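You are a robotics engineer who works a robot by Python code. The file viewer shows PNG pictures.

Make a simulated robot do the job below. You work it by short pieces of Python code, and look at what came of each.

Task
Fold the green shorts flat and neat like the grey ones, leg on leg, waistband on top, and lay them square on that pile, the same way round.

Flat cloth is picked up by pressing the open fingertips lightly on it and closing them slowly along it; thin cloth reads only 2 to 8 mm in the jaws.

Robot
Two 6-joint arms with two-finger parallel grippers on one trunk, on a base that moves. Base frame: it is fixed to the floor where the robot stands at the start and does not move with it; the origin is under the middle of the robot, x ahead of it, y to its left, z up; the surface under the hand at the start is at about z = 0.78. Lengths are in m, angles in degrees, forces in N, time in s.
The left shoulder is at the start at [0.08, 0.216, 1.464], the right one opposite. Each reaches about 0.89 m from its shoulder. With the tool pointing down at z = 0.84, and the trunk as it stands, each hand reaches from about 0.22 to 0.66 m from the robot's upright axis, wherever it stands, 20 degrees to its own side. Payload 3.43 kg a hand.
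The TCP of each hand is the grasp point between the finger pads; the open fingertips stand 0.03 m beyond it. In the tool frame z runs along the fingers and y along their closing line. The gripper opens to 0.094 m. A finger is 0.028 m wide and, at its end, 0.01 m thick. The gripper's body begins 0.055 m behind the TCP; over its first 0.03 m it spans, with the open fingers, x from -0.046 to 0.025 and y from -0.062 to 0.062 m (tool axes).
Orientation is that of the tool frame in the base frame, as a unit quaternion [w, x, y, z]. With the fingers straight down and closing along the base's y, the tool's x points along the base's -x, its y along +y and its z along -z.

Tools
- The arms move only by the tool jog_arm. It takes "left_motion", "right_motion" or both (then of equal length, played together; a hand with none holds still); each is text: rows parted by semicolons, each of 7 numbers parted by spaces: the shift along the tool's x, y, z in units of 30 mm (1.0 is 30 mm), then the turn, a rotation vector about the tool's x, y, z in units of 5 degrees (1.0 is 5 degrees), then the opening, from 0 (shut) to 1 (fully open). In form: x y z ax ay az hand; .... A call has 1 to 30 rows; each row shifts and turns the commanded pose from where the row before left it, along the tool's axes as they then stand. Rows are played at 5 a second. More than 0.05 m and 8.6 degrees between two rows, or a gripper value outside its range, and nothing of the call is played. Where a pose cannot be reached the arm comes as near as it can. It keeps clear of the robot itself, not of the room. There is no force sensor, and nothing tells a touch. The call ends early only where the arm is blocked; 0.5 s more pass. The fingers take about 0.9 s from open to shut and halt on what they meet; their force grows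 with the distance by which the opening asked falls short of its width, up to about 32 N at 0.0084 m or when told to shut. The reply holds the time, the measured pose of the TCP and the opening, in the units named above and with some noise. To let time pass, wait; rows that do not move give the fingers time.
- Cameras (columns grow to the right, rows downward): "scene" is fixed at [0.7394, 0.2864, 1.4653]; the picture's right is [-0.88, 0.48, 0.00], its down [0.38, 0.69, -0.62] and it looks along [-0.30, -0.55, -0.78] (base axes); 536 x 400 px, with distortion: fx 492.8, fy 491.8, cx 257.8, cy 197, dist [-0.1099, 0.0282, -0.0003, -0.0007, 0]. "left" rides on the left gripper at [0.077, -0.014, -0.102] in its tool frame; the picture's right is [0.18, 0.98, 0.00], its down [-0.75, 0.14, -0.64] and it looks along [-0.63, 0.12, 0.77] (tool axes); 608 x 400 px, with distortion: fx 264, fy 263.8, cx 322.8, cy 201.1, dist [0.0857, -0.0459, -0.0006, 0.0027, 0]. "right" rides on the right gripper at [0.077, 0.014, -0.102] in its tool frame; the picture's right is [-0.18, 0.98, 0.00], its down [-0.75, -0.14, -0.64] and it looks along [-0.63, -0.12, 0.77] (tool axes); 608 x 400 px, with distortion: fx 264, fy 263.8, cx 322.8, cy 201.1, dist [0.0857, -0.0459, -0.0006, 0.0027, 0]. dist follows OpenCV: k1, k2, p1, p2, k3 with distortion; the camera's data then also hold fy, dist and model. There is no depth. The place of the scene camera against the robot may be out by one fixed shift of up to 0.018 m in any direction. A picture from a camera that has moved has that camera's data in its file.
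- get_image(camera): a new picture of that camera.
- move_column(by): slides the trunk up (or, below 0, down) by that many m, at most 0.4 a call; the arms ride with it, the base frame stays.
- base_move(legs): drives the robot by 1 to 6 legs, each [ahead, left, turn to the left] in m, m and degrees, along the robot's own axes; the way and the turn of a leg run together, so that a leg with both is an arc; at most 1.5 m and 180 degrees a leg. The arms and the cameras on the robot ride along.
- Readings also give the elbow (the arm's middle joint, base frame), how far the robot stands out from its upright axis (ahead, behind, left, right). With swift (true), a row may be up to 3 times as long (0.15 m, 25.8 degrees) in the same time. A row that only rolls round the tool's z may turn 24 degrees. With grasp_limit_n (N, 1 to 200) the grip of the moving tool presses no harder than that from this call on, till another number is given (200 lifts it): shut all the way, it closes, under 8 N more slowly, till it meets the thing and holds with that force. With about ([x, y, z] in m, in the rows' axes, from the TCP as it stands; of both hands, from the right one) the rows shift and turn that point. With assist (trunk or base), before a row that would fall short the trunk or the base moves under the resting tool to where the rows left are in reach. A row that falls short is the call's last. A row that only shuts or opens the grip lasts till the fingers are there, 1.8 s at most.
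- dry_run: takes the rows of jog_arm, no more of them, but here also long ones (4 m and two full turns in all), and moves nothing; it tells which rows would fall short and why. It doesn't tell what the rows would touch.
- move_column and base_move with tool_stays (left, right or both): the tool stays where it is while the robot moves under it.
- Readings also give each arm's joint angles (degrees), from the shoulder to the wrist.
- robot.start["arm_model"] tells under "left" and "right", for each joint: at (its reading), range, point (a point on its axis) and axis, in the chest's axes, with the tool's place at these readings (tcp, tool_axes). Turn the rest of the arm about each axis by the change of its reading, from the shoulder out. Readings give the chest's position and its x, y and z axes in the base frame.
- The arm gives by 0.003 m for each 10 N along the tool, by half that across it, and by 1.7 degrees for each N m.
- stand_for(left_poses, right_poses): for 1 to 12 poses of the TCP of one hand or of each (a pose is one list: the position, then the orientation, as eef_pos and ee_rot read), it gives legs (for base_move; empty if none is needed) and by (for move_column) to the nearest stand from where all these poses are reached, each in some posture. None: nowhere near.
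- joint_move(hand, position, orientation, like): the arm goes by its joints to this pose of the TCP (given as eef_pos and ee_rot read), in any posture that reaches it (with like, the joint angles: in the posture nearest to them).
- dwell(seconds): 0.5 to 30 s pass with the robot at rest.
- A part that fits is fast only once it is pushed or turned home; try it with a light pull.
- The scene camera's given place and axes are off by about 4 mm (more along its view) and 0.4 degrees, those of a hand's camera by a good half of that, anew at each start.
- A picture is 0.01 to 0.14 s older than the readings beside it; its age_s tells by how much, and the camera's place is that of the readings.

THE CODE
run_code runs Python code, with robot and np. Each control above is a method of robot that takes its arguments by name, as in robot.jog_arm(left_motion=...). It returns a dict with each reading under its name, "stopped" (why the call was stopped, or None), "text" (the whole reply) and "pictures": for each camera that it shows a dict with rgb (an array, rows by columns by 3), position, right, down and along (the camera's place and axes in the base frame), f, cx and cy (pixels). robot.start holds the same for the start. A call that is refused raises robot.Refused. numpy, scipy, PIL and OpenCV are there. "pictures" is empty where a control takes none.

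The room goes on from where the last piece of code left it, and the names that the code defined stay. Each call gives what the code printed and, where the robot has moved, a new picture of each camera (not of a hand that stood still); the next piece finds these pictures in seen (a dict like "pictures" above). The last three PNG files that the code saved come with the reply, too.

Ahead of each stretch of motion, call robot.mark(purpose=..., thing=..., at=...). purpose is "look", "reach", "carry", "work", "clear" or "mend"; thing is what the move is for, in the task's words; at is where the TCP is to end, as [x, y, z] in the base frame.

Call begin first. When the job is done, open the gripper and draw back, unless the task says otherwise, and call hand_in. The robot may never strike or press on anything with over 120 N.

Request:
begin()

```text
The code runs in /workdir/runs/start0.
time_s: 0.0
left_eef_pos: [0.5045, 0.1188, 0.9923]
left_ee_rot: [0.0, 0.0, 1.0, 0.0]
left_opening: 0.0939
left_joint angles: [-12.9, 14.2, 0.0, 96.3, 0.0, -110.5, 12.9]
left_elbow: [0.202, 0.188, 1.121]
right_eef_pos: [0.4121, -0.2064, 0.9919]
right_ee_rot: [-0.001, 0.0, 1.0, 0.0]
right_opening: 0.0939
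right_joint angles: [-1.6, -1.5, 0.0, 115.8, 0.0, -114.3, 1.6]
right_elbow: [0.108, -0.215, 1.1]
trunk travel left (down, up): [-0.795, 0.045]
robot x, y, heading: [-0.002, 0.0025, 0.1]
stands out: [0.55, 0.33, 0.3, 0.3]
chest position: [0.0003, -0.0, 1.4635]
chest axes: [[1.0, 0.0, -0.0002], [0.0, 1.0, 0.0], [0.0002, 0.0, 1.0]]
at 0 s; pictures: scene, right, left
```

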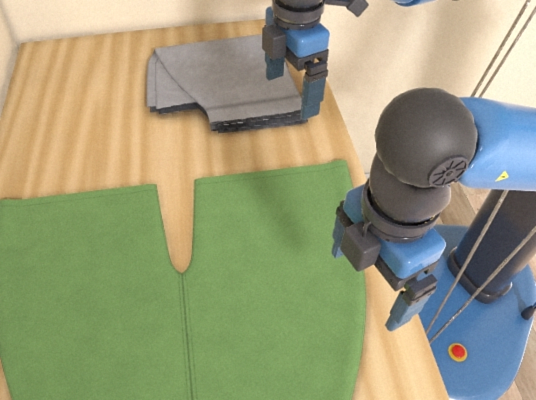

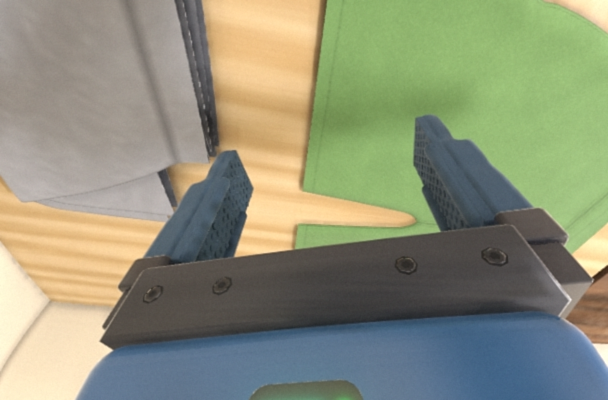

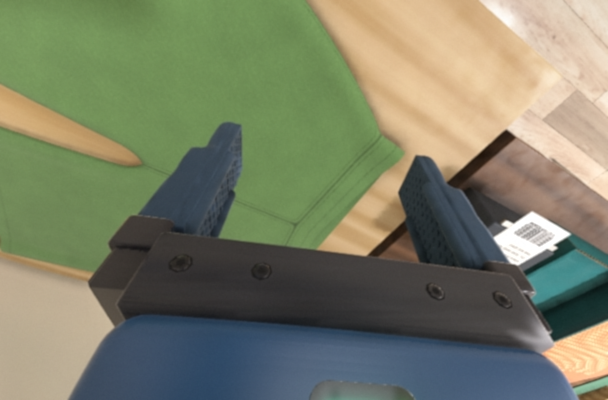

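```python
import numpy as np, cv2
from PIL import Image
from scipy.spatial.transform import Rotation as Rot
S=robot.start
print(S.keys())
for k,v in S['pictures'].items():
    print(k,{a:b for a,b in v.items() if a!='rgb'})
def up(pic,name,s=2,box=None):
    im=pic['rgb']
    if box: im=im[box[1]:box[3],box[0]:box[2]]
    Image.fromarray(cv2.resize(im,None,fx=s,fy=s,interpolation=cv2.INTER_CUBIC)).save(name)
for k in S['pictures']: up(S['pictures'][k],k+'_0.png',2.5)
print(S['arm_model'])
```

```text
dict_keys(['stopped', 'text', 'time_s', 'left_eef_pos', 'left_ee_rot', 'left_opening', 'left_joint angles', 'left_elbow', 'right_eef_pos', 'right_ee_rot', 'right_opening', 'right_joint angles', 'right_elbow', 'trunk travel left (down, up)', 'robot x, y, heading', 'stands out', 'chest position', 'chest axes', 'pictures', 'arm_model'])
scene {'position': array([0.7394, 0.2864, 1.4653]), 'right': array([-0.8776,  0.4794,  0.    ]), 'down': array([ 0.3753,  0.6871, -0.6221]), 'along': array([-0.2983, -0.546 , -0.7829]), 'f': 492.8, 'cx': 257.8, 'cy': 197.0, 'fy': 491.8, 'dist': array([-0.1099,  0.0282, -0.0003, -0.0007,  0.    ]), 'model': 'radial', 'age_s': 0.052}
right {'position': array([ 0.3359, -0.1922,  1.0941]), 'right': array([ 0.1846,  0.9828, -0.0011]), 'down': array([ 0.7541, -0.1409,  0.6415]), 'along': array([ 0.6303, -0.1192, -0.7671]), 'f': 264.0, 'cx': 322.8, 'cy': 201.1, 'fy': 263.8, 'dist': array([ 0.0857, -0.0459, -0.0006,  0.0027,  0.    ]), 'model': 'radial', 'age_s': 0.026}
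left {'position': array([0.4273, 0.1046, 1.0943]), 'right': array([-1.840e-01,  9.829e-01, -4.000e-04]), 'down': array([0.7536, 0.1414, 0.6419]), 'along': array([ 0.631 ,  0.1178, -0.7667]), 'f': 264.0, 'cx': 322.8, 'cy': 201.1, 'fy': 263.8, 'dist': array([ 0.0857, -0.0459, -0.0006,  0.0027,  0.    ]), 'model': 'radial', 'age_s': 0.048}
{'left': {'at': [-12.86, 14.19, 0.0, 96.26, 0.0, -110.45, 12.86], 'range': [[-107.0, 107.0], [-66.0, 124.0], [0.0, 0.0], [2.0, 147.0], [-164.0, 164.0], [-115.0, 115.0], [-172.0, 172.0]], 'point': [[0.0797, 0.2157, 0.1021], [0.0797, 0.2157, 0.0002], [0.1057, 0.2097, -0.1052], [0.2014, 0.1879, -0.3421], [0.3068, 0.1638, -0.3412], [0.504, 0.1188, -0.2658], [0.5041, 0.1188, -0.3358]], 'axis': [[-0.0002, 0.0, 1.0], [-0.2225, -0.9749, 0.0], [0.0, 0.0, 0.0], [-0.2225, -0.9749, 0.0], [-0.9134, 0.2085, -0.3495], [-0.2225, -0.9749, -0.0001], [-0.0001, 0.0, 1.0]], 'slides': [False, False, False, False, False, False, False], 'tcp': [0.5041, 0.1188, -0.4708], 'tool_axes': [[-1.0, -0.0001, -0.0001], [-0.0001, 1.0, 0.0], [0.0001, 0.0, -1.0]]}, 'right': {'at': [-1.6, -1.5, 0.0, 115.79, -0.03, -114.34, 1.6], 'range': [[-107.0, 107.0], [-66.0, 124.0], [0.0, 0.0], [2.0, 147.0], [-164.0, 164.0], [-115.0, 115.0], [-172.0, 172.0]], 'point': [[0.0797, -0.2156, 0.1021], [0.0797, -0.2156, 0.0002], [0.0769, -0.2157, -0.1085], [0.1073, -0.2148, -0.363], [0.2151, -0.2118, -0.355], [0.4118, -0.2063, -0.2661], [0.4118, -0.2063, -0.3361]], 'axis': [[0.0002, 0.0, -1.0], [0.028, -0.9996, 0.0], [0.0, 0.0, 0.0], [0.028, -0.9996, 0.0], [0.911, 0.0255, 0.4115], [0.0278, -0.9996, 0.0004], [-0.0007, -0.0005, -1.0]], 'slides': [False, False, False, False, False, False, False], 'tcp': [0.4117, -0.2064, -0.4711], 'tool_axes': [[-1.0, 0.0001, 0.0007], [0.0001, 1.0, -0.0005], [-0.0007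, -0.0005, -1.0]]}}
at 0 s; pictures: scene_0.png, right_0.png, left_0.png
```

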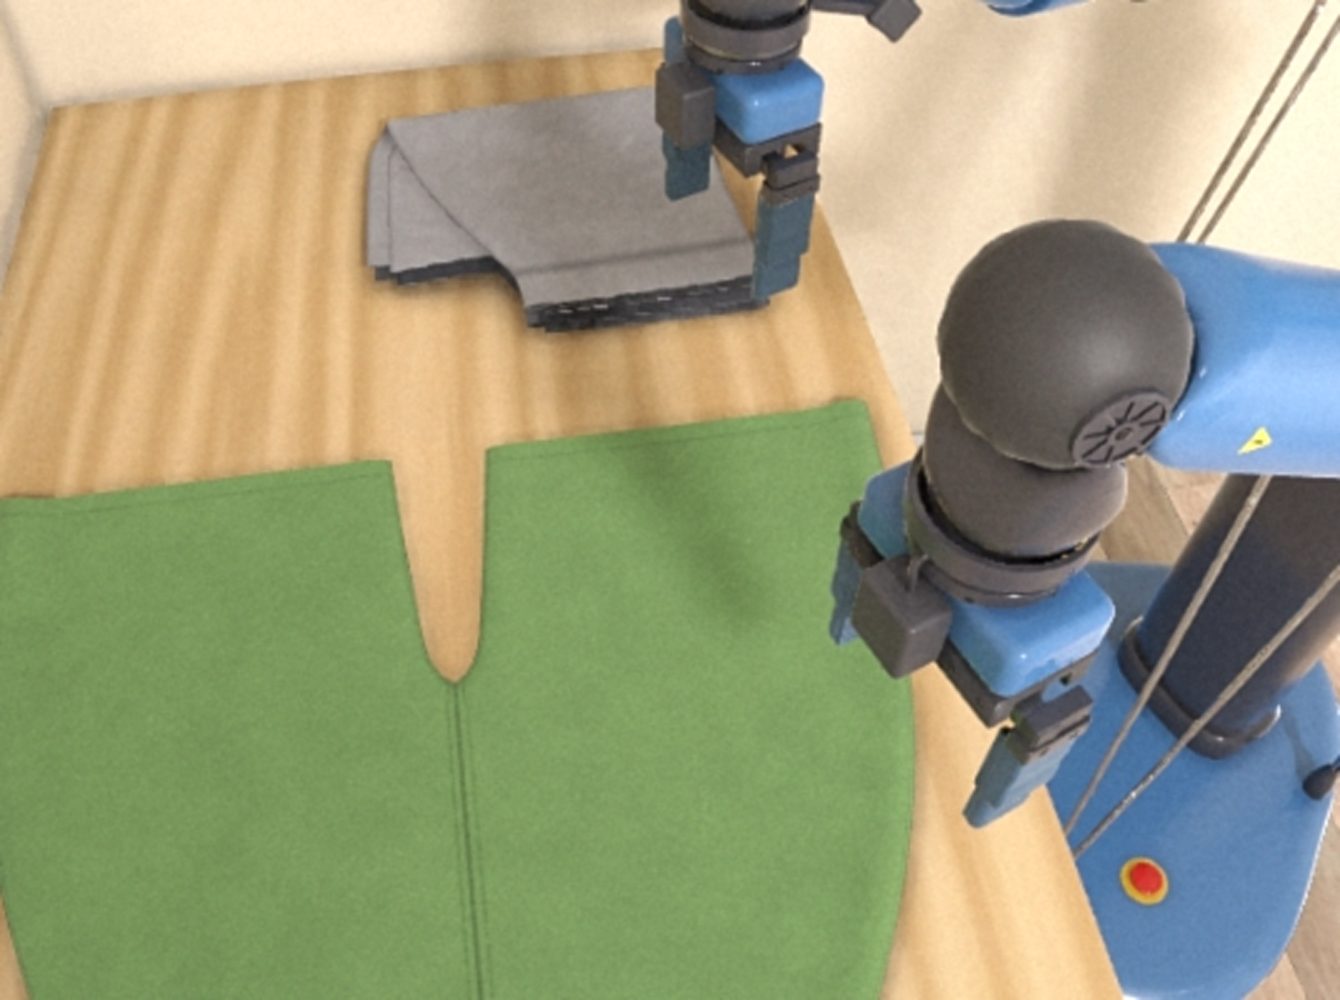

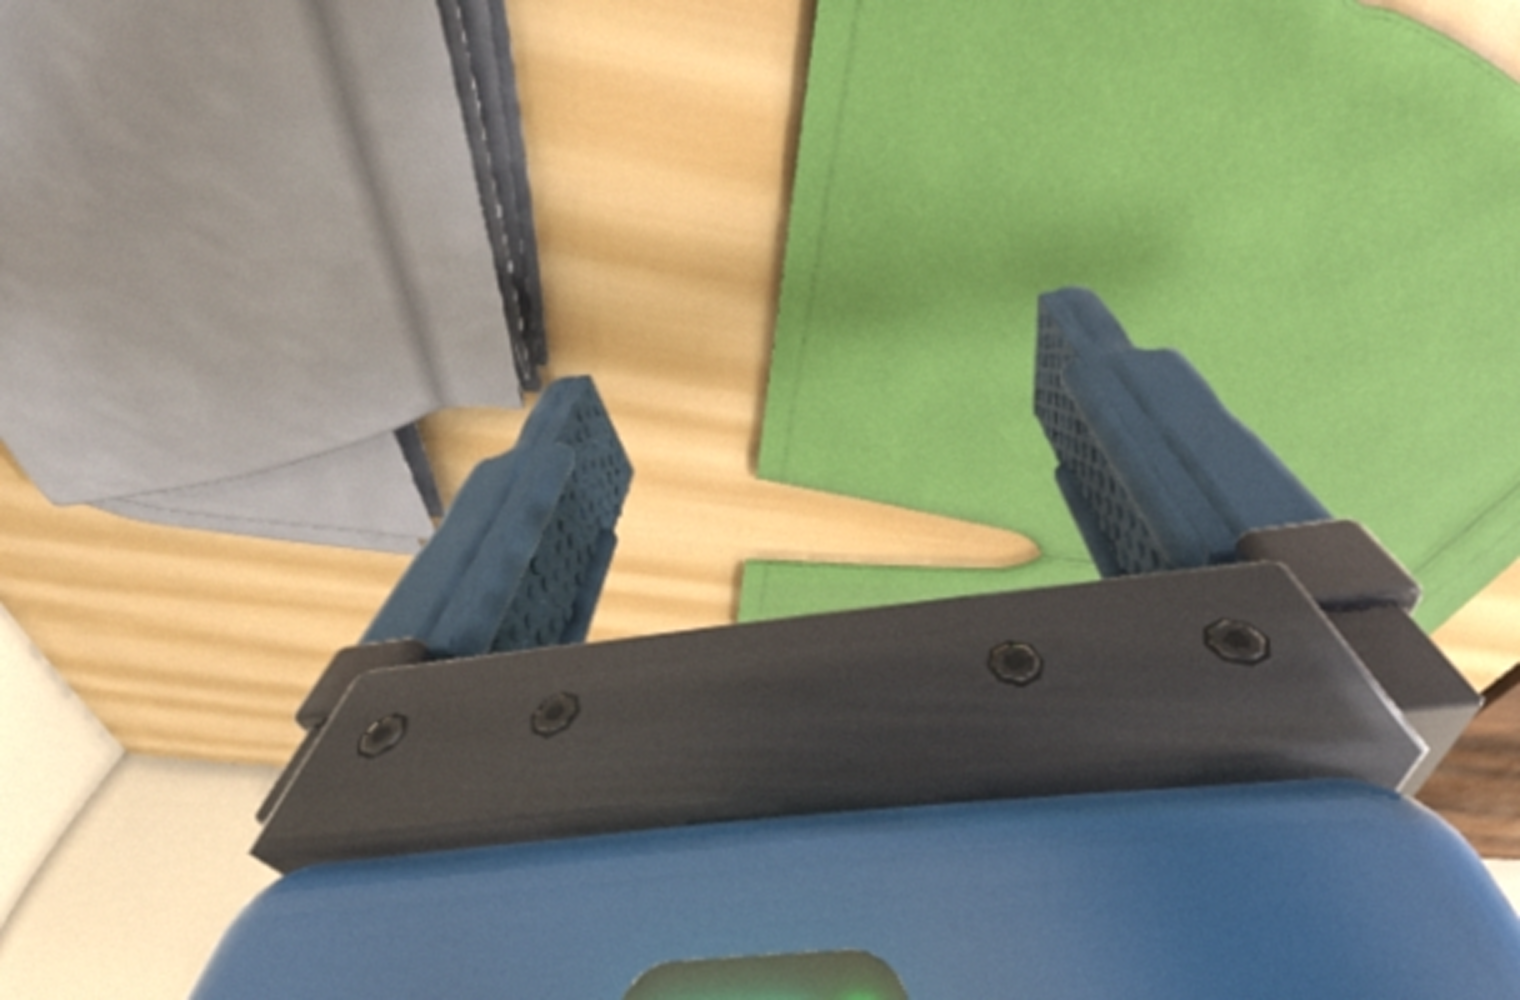

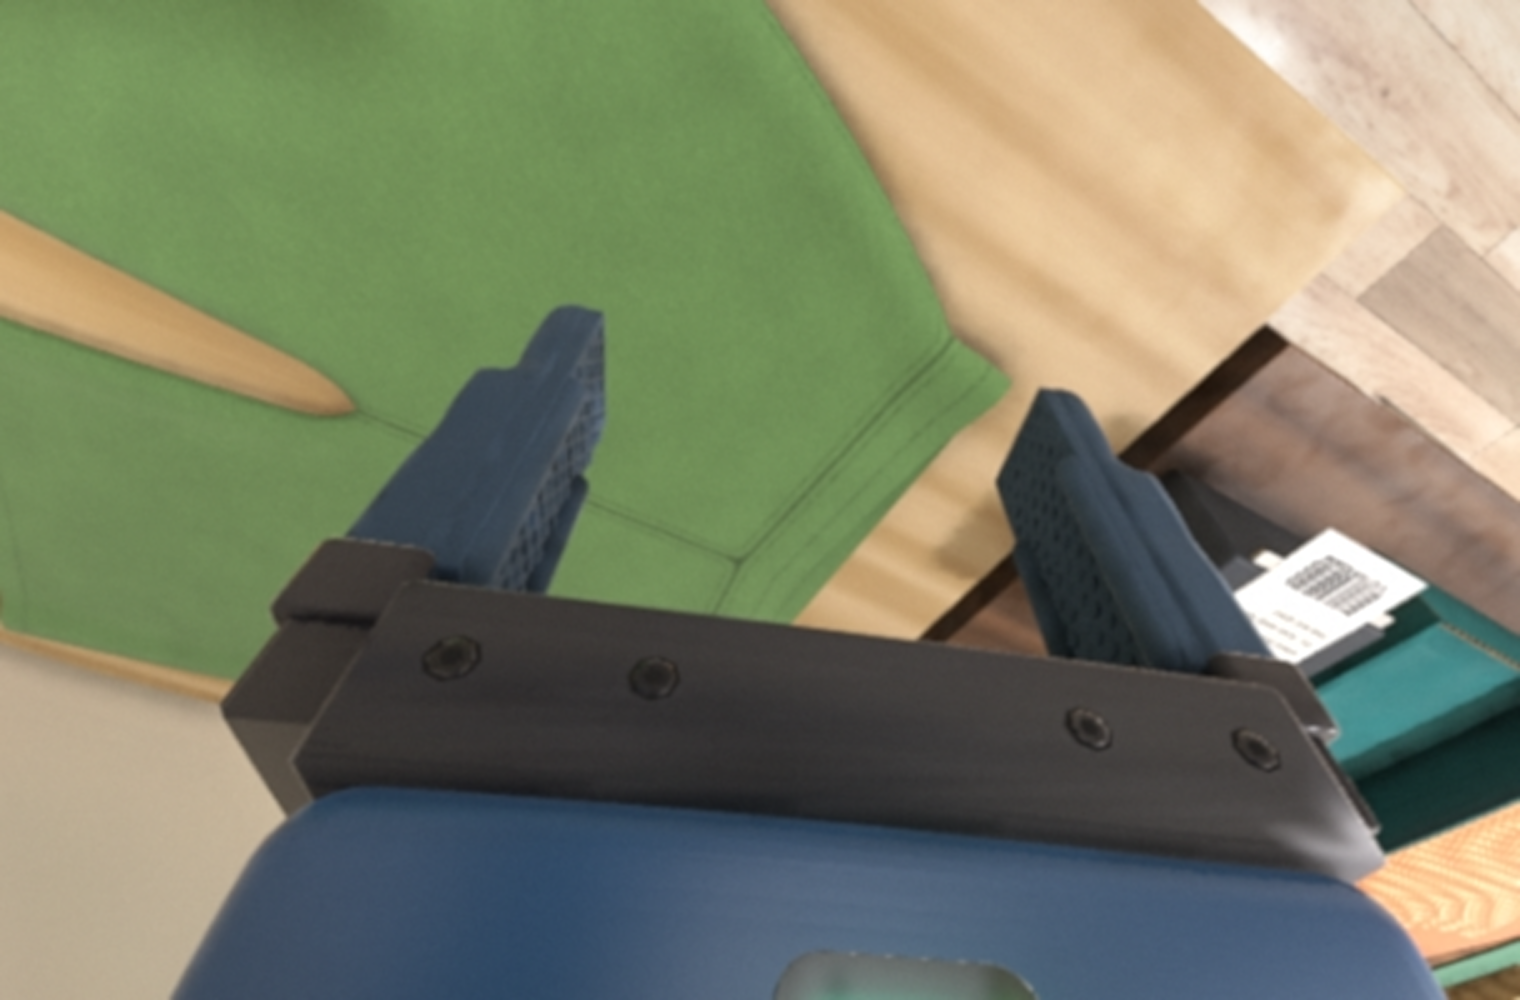

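```python
def camK(p): return np.array([[p['f'],0,p['cx']],[0,p.get('fy',p['f']),p['cy']],[0,0,1.]])
def camR(p): return np.array([p['right'],p['down'],p['along']],float)
def ray(p,u,v):
    q=cv2.undistortPointsIter(np.array([[[u,v]]],float),camK(p),np.array(p['dist'],float),None,None,(3,50,1e-9))[0,0]
    d=camR(p).T@np.array([q[0],q[1],1]);return d/np.linalg.norm(d)
def bp(p,u,v,z=0.78):
    d=ray(p,u,v);o=np.array(p['position']);return o+d*(z-o[2])/d[2]
def proj(p,P):
    P=np.asarray(P,float);c=(P-np.array(p['position']))@camR(p).T
    x=c[...,0]/c[...,2];y=c[...,1]/c[...,2];r2=x*x+y*y;k1,k2,p1,p2,k3=p['dist']
    s=1+k1*r2+k2*r2**2+k3*r2**3
    xd=x*s+2*p1*x*y+p2*(r2+2*x*x);yd=y*s+p1*(r2+2*y*y)+2*p2*x*y
    u=p['f']*xd+p['cx'];v=p.get('fy',p['f'])*yd+p['cy']
    bad=(c[...,2]<=0)|(r2>2.3)
    return np.where(bad,-1,u),np.where(bad,-1,v)
def tri(obs):
    A=np.zeros((3,3));b=np.zeros(3)
    for p,u,v in obs:
        d=ray(p,u,v);M=np.eye(3)-np.outer(d,d);A+=M;b+=M@np.array(p['position'])
    X=np.linalg.solve(A,b)
    return X,[float(np.linalg.norm(np.cross(X-np.array(p['position']),ray(p,u,v)))) for p,u,v in obs]
def ortho(p,name=None,z=0.78,xr=(0.1,1.1),yr=(-0.8,0.5),res=0.001,grid=True):
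    xs=np.arange(xr[1],xr[0],-res);ys=np.arange(yr[1],yr[0],-res)
    Y,X=np.meshgrid(ys,xs);P=np.stack([X,Y,np.full_like(X,z)],-1)
    u,v=proj(p,P)
    im=cv2.remap(p['rgb'],u.astype(np.float32),v.astype(np.float32),cv2.INTER_CUBIC)
    if grid:
        ov=im.copy()
        for x in np.arange(np.ceil(xr[0]*10)/10,xr[1]+1e-6,0.1):
            r=int(round((xr[1]-x)/res));cv2.line(ov,(0,r),(im.shape[1],r),(255,0,0),1);cv2.putText(im,'%.1f'%x,(2,r-2),0,0.5,(255,255,0),1)
        for y in np.arange(np.ceil(yr[0]*10)/10,yr[1]+1e-6,0.1):
            c=int(round((yr[1]-y)/res));cv2.line(ov,(c,0),(c,im.shape[0]),(255,0,0),1);cv2.putText(im,'%.1f'%y,(c+2,14),0,0.5,(255,255,0),1)
        im=cv2.addWeighted(im,0.7,ov,0.3,0)
    if name: Image.fromarray(im).save(name)
    return im
P0=S['pictures']
for k in P0: ortho(P0[k],'o_'+k+'.png')
sc,rc,lc=P0['scene'],P0['right'],P0['left']
print('crotch',tri([(sc,456/2.5,683/2.5),(rc,1042/2.5,551/2.5),(lc,357/2.5,408/2.5)]))
print('near inner hem',tri([(sc,487/2.5,449/2.5),(rc,757/2.5,476/2.5)]))
print('far inner hem',tri([(sc,391/2.5,460/2.5),(rc,746/2.5,560/2.5)]))
print('grey waist corner',tri([(sc,525/2.5,306/2.5),(rc,522/2.5,405/2.5)]))
print('grey fold corner',tri([(sc,388/2.5,122/2.5),(rc,57/2.5,503/2.5)]))
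```

```text
crotch (array([ 0.65893577, -0.10077381,  0.78725742]), [0.006871764000821717, 0.002964902844886478, 0.0055418291707088])
near inner hem (array([ 0.56197095, -0.26725883,  0.79262718]), [0.00418632492972493, 0.004186324929724904])
far inner hem (array([ 0.6269503 , -0.29012729,  0.79310296]), [0.004263095967445407, 0.004263095967445763])
grey waist corner (array([ 0.48319242, -0.36683458,  0.81352552]), [0.005268090966355414, 0.005268090966355567])
grey fold corner (array([ 0.49276485, -0.64026399,  0.81712529]), [0.006072427873870841, 0.006072427873870899])
at 0 s; pictures: o_scene.png, o_right.png, o_left.png
```

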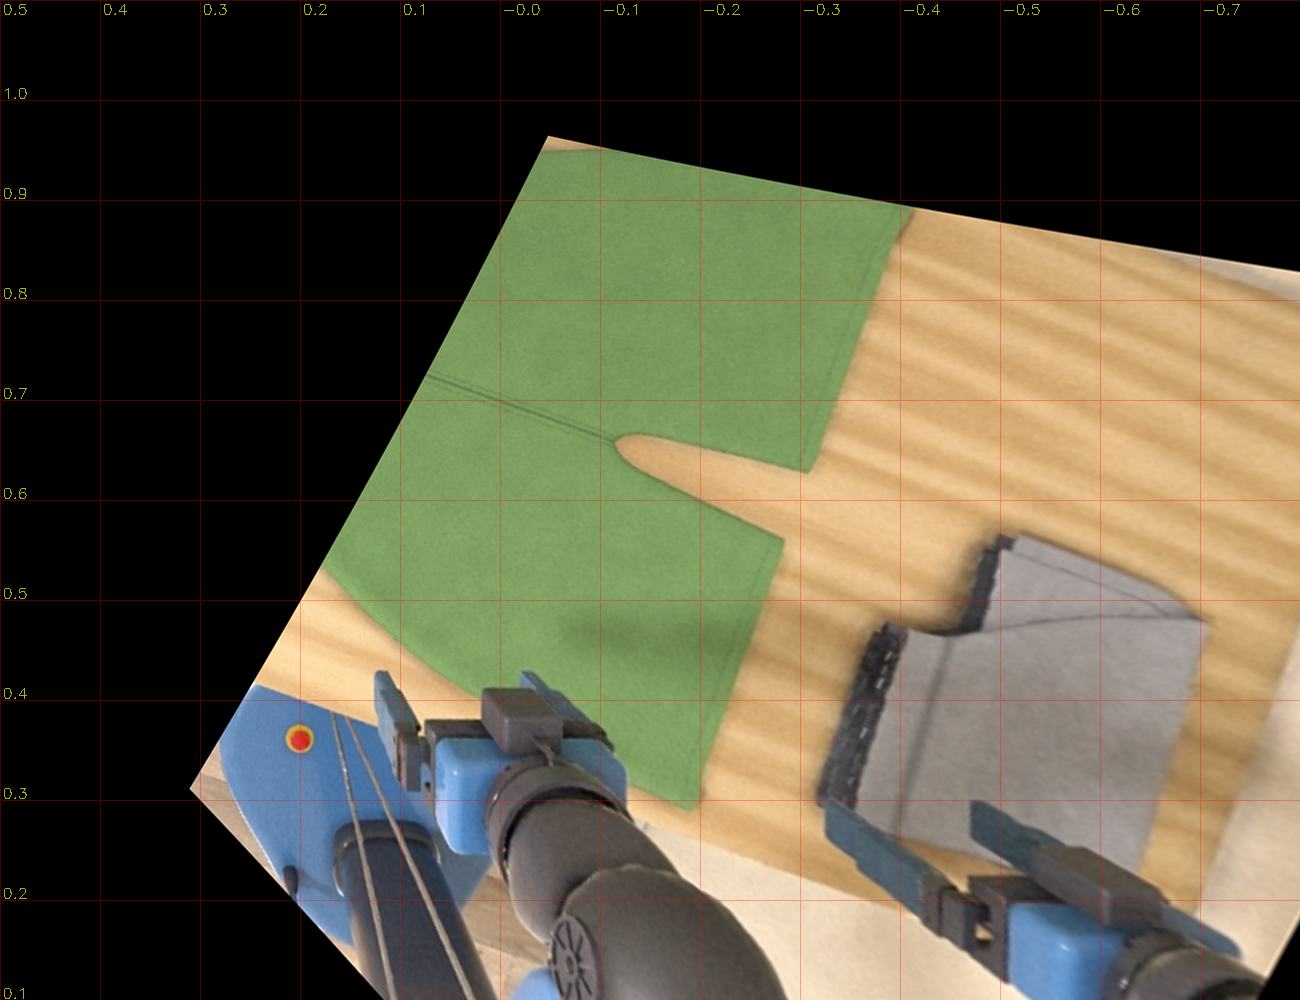

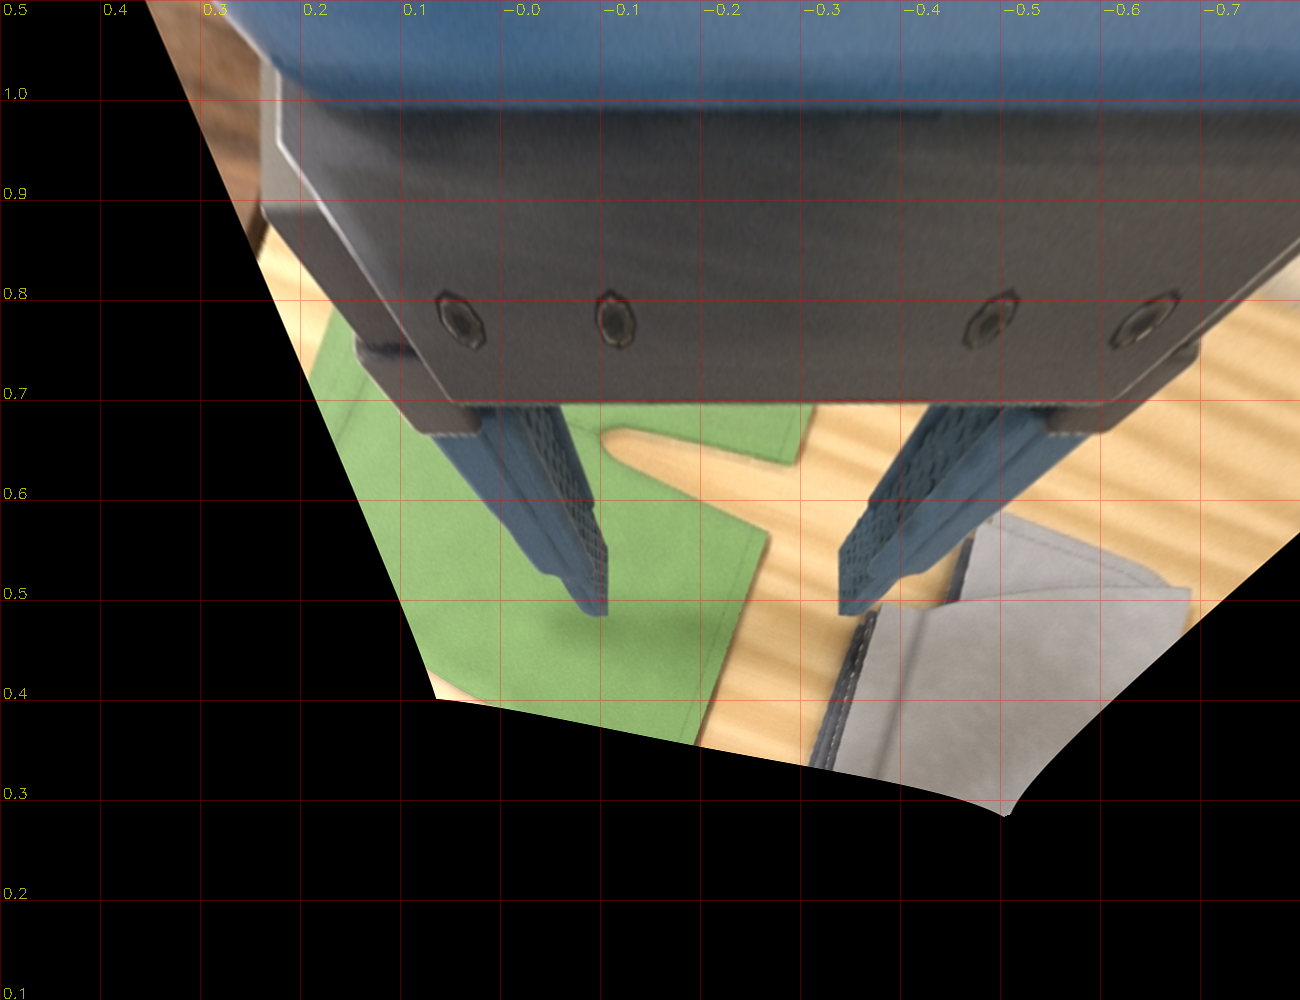

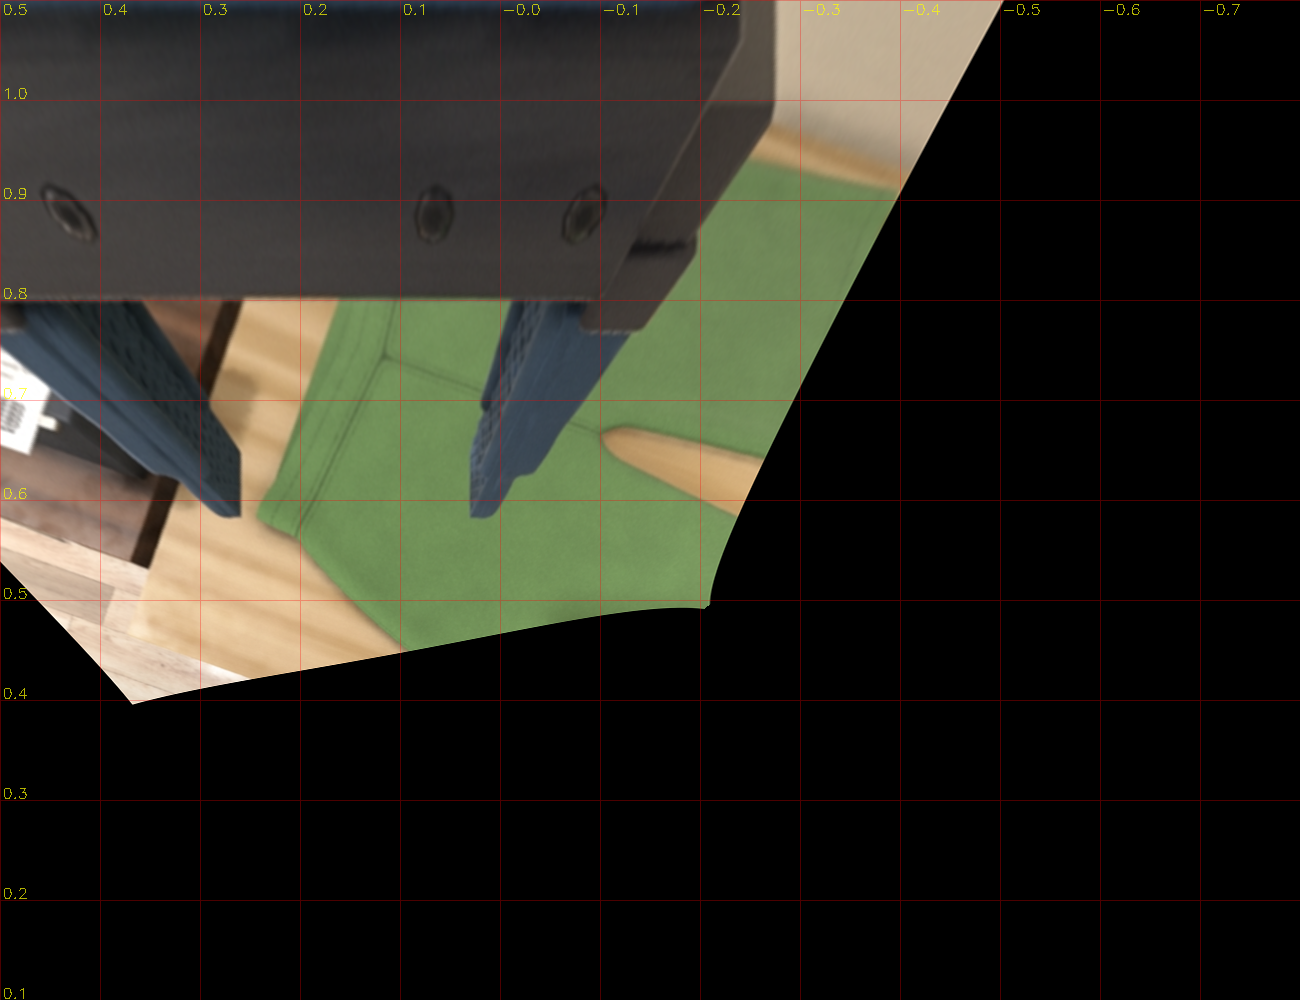

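```python
def avg(cam,n=8):
    ps=[robot.get_image(camera=cam)['pictures'][cam] for i in range(n)]
    p=dict(ps[-1]);p['rgb']=np.mean([q['rgb'].astype(float) for q in ps],0).round().astype(np.uint8);return p
A0={k:avg(k) for k in ['scene','right','left']}
def enh(im,lo=1,hi=99,g=1.0):
    a,b=np.percentile(im,[lo,hi]);return (np.clip((im-a)/(b-a),0,1)**g*255).astype(np.uint8)
im=A0['scene']['rgb'][20:150,130:330]
Image.fromarray(cv2.resize(enh(im,g=0.7),None,fx=7,fy=7,interpolation=cv2.INTER_LANCZOS4)).save('a.png')
im=A0['right']['rgb'][0:240,0:260]
Image.fromarray(cv2.resize(enh(im,g=0.8),None,fx=5,fy=5,interpolation=cv2.INTER_LANCZOS4)).save('b.png')
im=A0['left']['rgb'][80:270,240:440]
Image.fromarray(cv2.resize(enh(im,g=1),None,fx=6,fy=6,interpolation=cv2.INTER_LANCZOS4)).save('c.png')
```

```text
at 0 s; pictures: a.png, b.png, c.png
```

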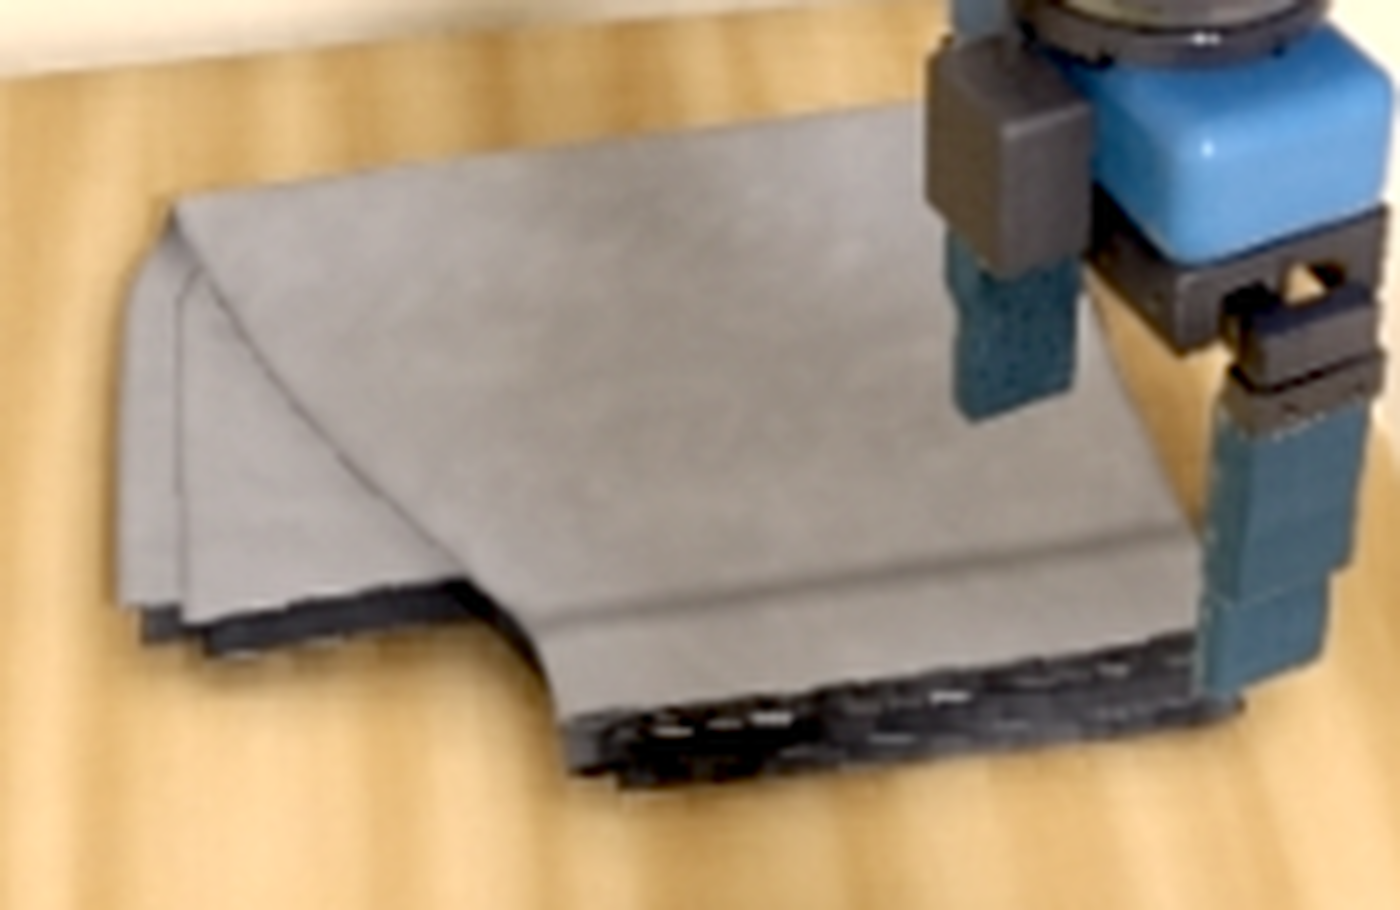

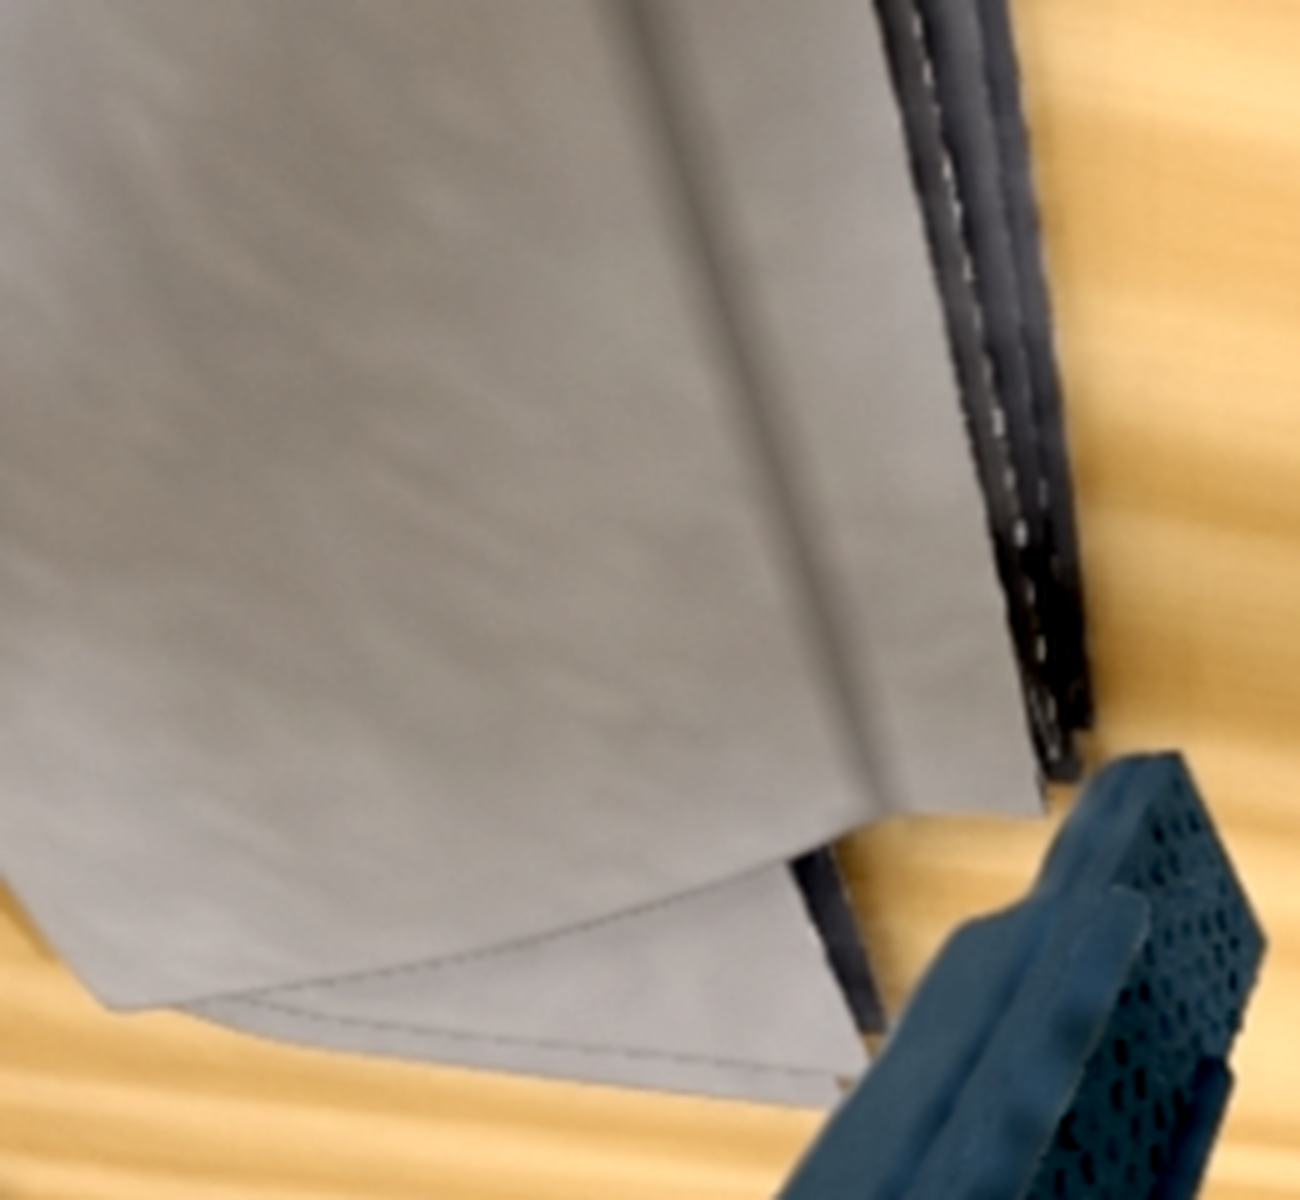

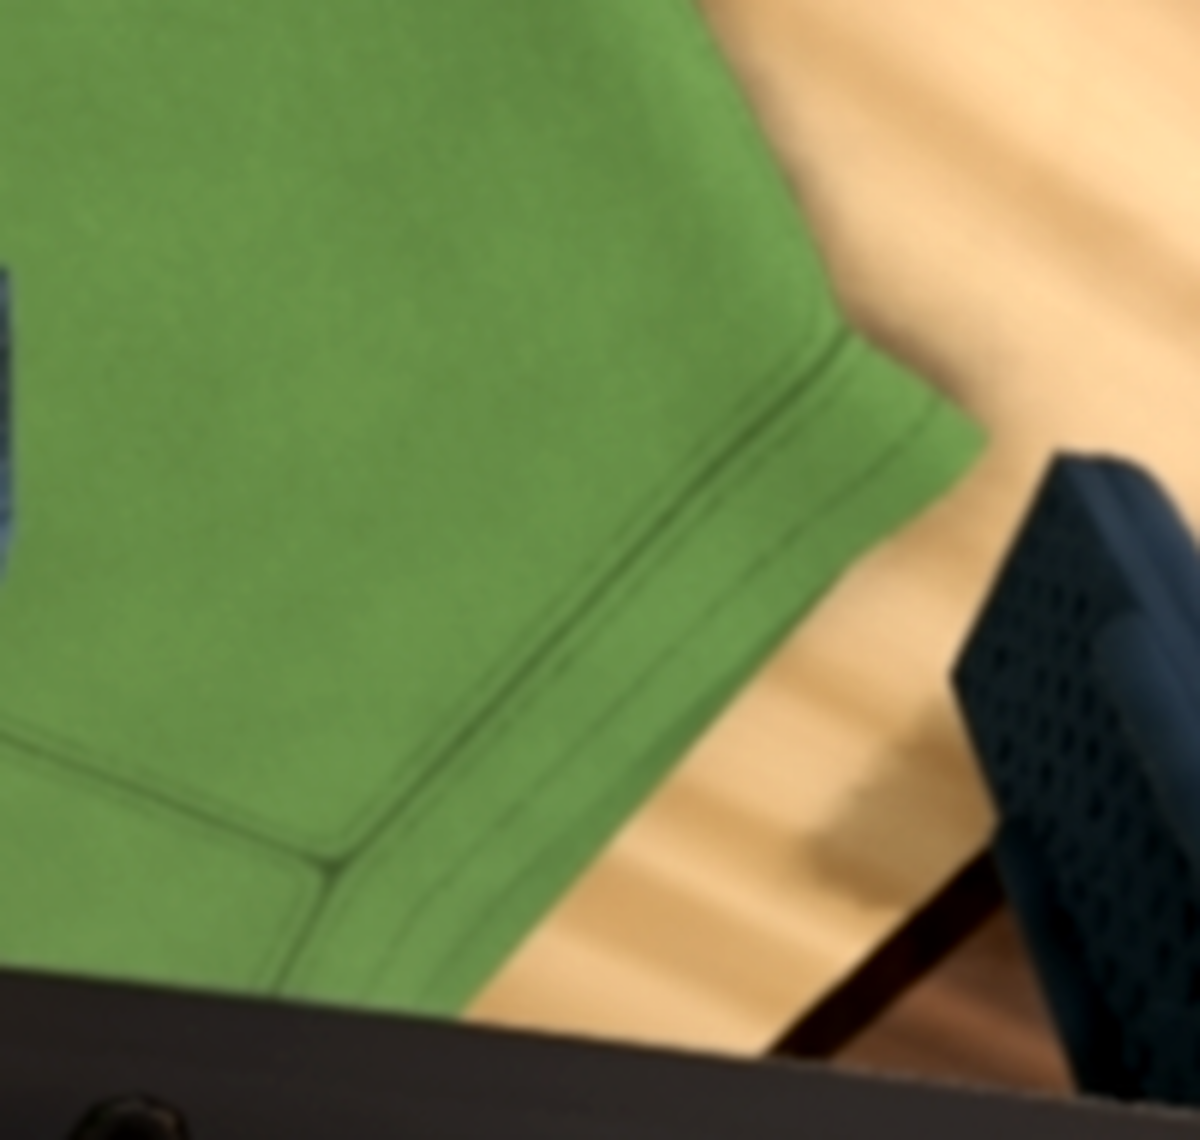

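```python
sc,rc,lc=A0['scene'],A0['right'],A0['left']
print('crotch r-l',tri([(rc,1042/2.5-.3,551/2.5-.3),(lc,357/2.5-.3,408/2.5-.3)]))
from scipy.optimize import least_squares
def q(u,v,s=2.5,o=(0,0)): return ((u+.5)/s-.5+o[0],(v+.5)/s-.5+o[1])
pts=[[('s',q(456,683)),('r',q(1042,551)),('l',q(357,408))],
 [('s',q(487,449)),('r',q(757,476))],[('s',q(391,460)),('r',q(746,560))],
 [('s',q(560,722,7,(130,20))),('r',q(1046,813,5))],[('s',q(174,200,7,(130,20))),('r',q(115,1010,5))],
 [('s',q(50,107)),('r',q(128,752))]]
def res(x,show=False):
    s=dict(sc);s['position']=sc['position']+x[:3];C={'s':s,'r':rc,'l':lc};r=[]
    for i,o in enumerate(pts):
        X,e=tri([(C[c],*uv) for c,uv in o]);r+=e
        if i<3:r.append((X[2]-0.784)*0.7)
        if i==5:r.append((X[2]-0.78)*0.3)
        if show:print(X.round(4),np.round(e,4))
    return r+list(x*0.05)
f=least_squares(res,np.zeros(3));print(f.x);res(f.x,True)
SH=f.x
def fix(p):
    p=dict(p)
    if abs(p['f']-492.8)<1: p['position']=np.array([0.7394,0.2864,1.4653])+SH
    return p
TH=np.radians(-20.0)
U=np.array([np.cos(TH),np.sin(TH),0]);V=np.array([-np.sin(TH),np.cos(TH),0]);Z=np.array([0,0,1.])
def W(u,v,z): return U*u+V*v+Z*z
def T(P): P=np.asarray(P);return np.array([P@U,P@V,P[2]])
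def ortho2(p,name=None,z=0.783,ur=(0.25,1.1),vr=(-0.65,0.6),res=0.001,grid=True,e=False):
    p=fix(p)
    us=np.arange(ur[1],ur[0],-res);vs=np.arange(vr[1],vr[0],-res)
    Vv,Uu=np.meshgrid(vs,us);P=Uu[...,None]*U+Vv[...,None]*V+Z*z
    u,v=proj(p,P)
    im=cv2.remap(p['rgb'],u.astype(np.float32),v.astype(np.float32),cv2.INTER_CUBIC)
    if grid:
        ov=im.copy();st=0.1 if res>0.0007 else 0.05
        for x in np.arange(np.ceil(ur[0]/st)*st,ur[1]+1e-6,st):
            r=int(round((ur[1]-x)/res));cv2.line(ov,(0,r),(im.shape[1],r),(255,0,0),1);cv2.putText(im,'%.2f'%x,(2,r-2),0,0.5,(255,255,0),1)
        for y in np.arange(np.ceil(vr[0]/st)*st,vr[1]+1e-6,st):
            c=int(round((vr[1]-y)/res));cv2.line(ov,(c,0),(c,im.shape[0]),(255,0,0),1);cv2.putText(im,'%.2f'%y,(c+2,14),0,0.5,(255,255,0),1)
        im=cv2.addWeighted(im,0.75,ov,0.25,0)
    if name: Image.fromarray(im).save(name)
    return im
ortho2(sc,'a.png');ortho2(lc,'b.png');ortho2(sc,'c.png',z=0.812,ur=(0.35,0.8),vr=(-0.6,-0.1),res=0.0005);
```

```text
crotch r-l (array([ 0.6629947 , -0.09873605,  0.78044268]), [0.0012350130208685982, 0.0012350130208686413])
[ 0.00103556  0.00421254 -0.01354011]
[ 0.6613 -0.0989  0.7824] [0.0012 0.0014 0.0018]
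[ 0.5654 -0.2663  0.7824] [0.0001 0.0001]
[ 0.6303 -0.2888  0.7842] [0.0006 0.0006]
[ 0.4863 -0.3684  0.8011] [0.0002 0.0002]
[ 0.4946 -0.6401  0.8105] [0.0001 0.0001]
[ 0.7621 -0.8747  0.7807] [0.0008 0.0008]
at 0 s; pictures: a.png, b.png, c.png
```

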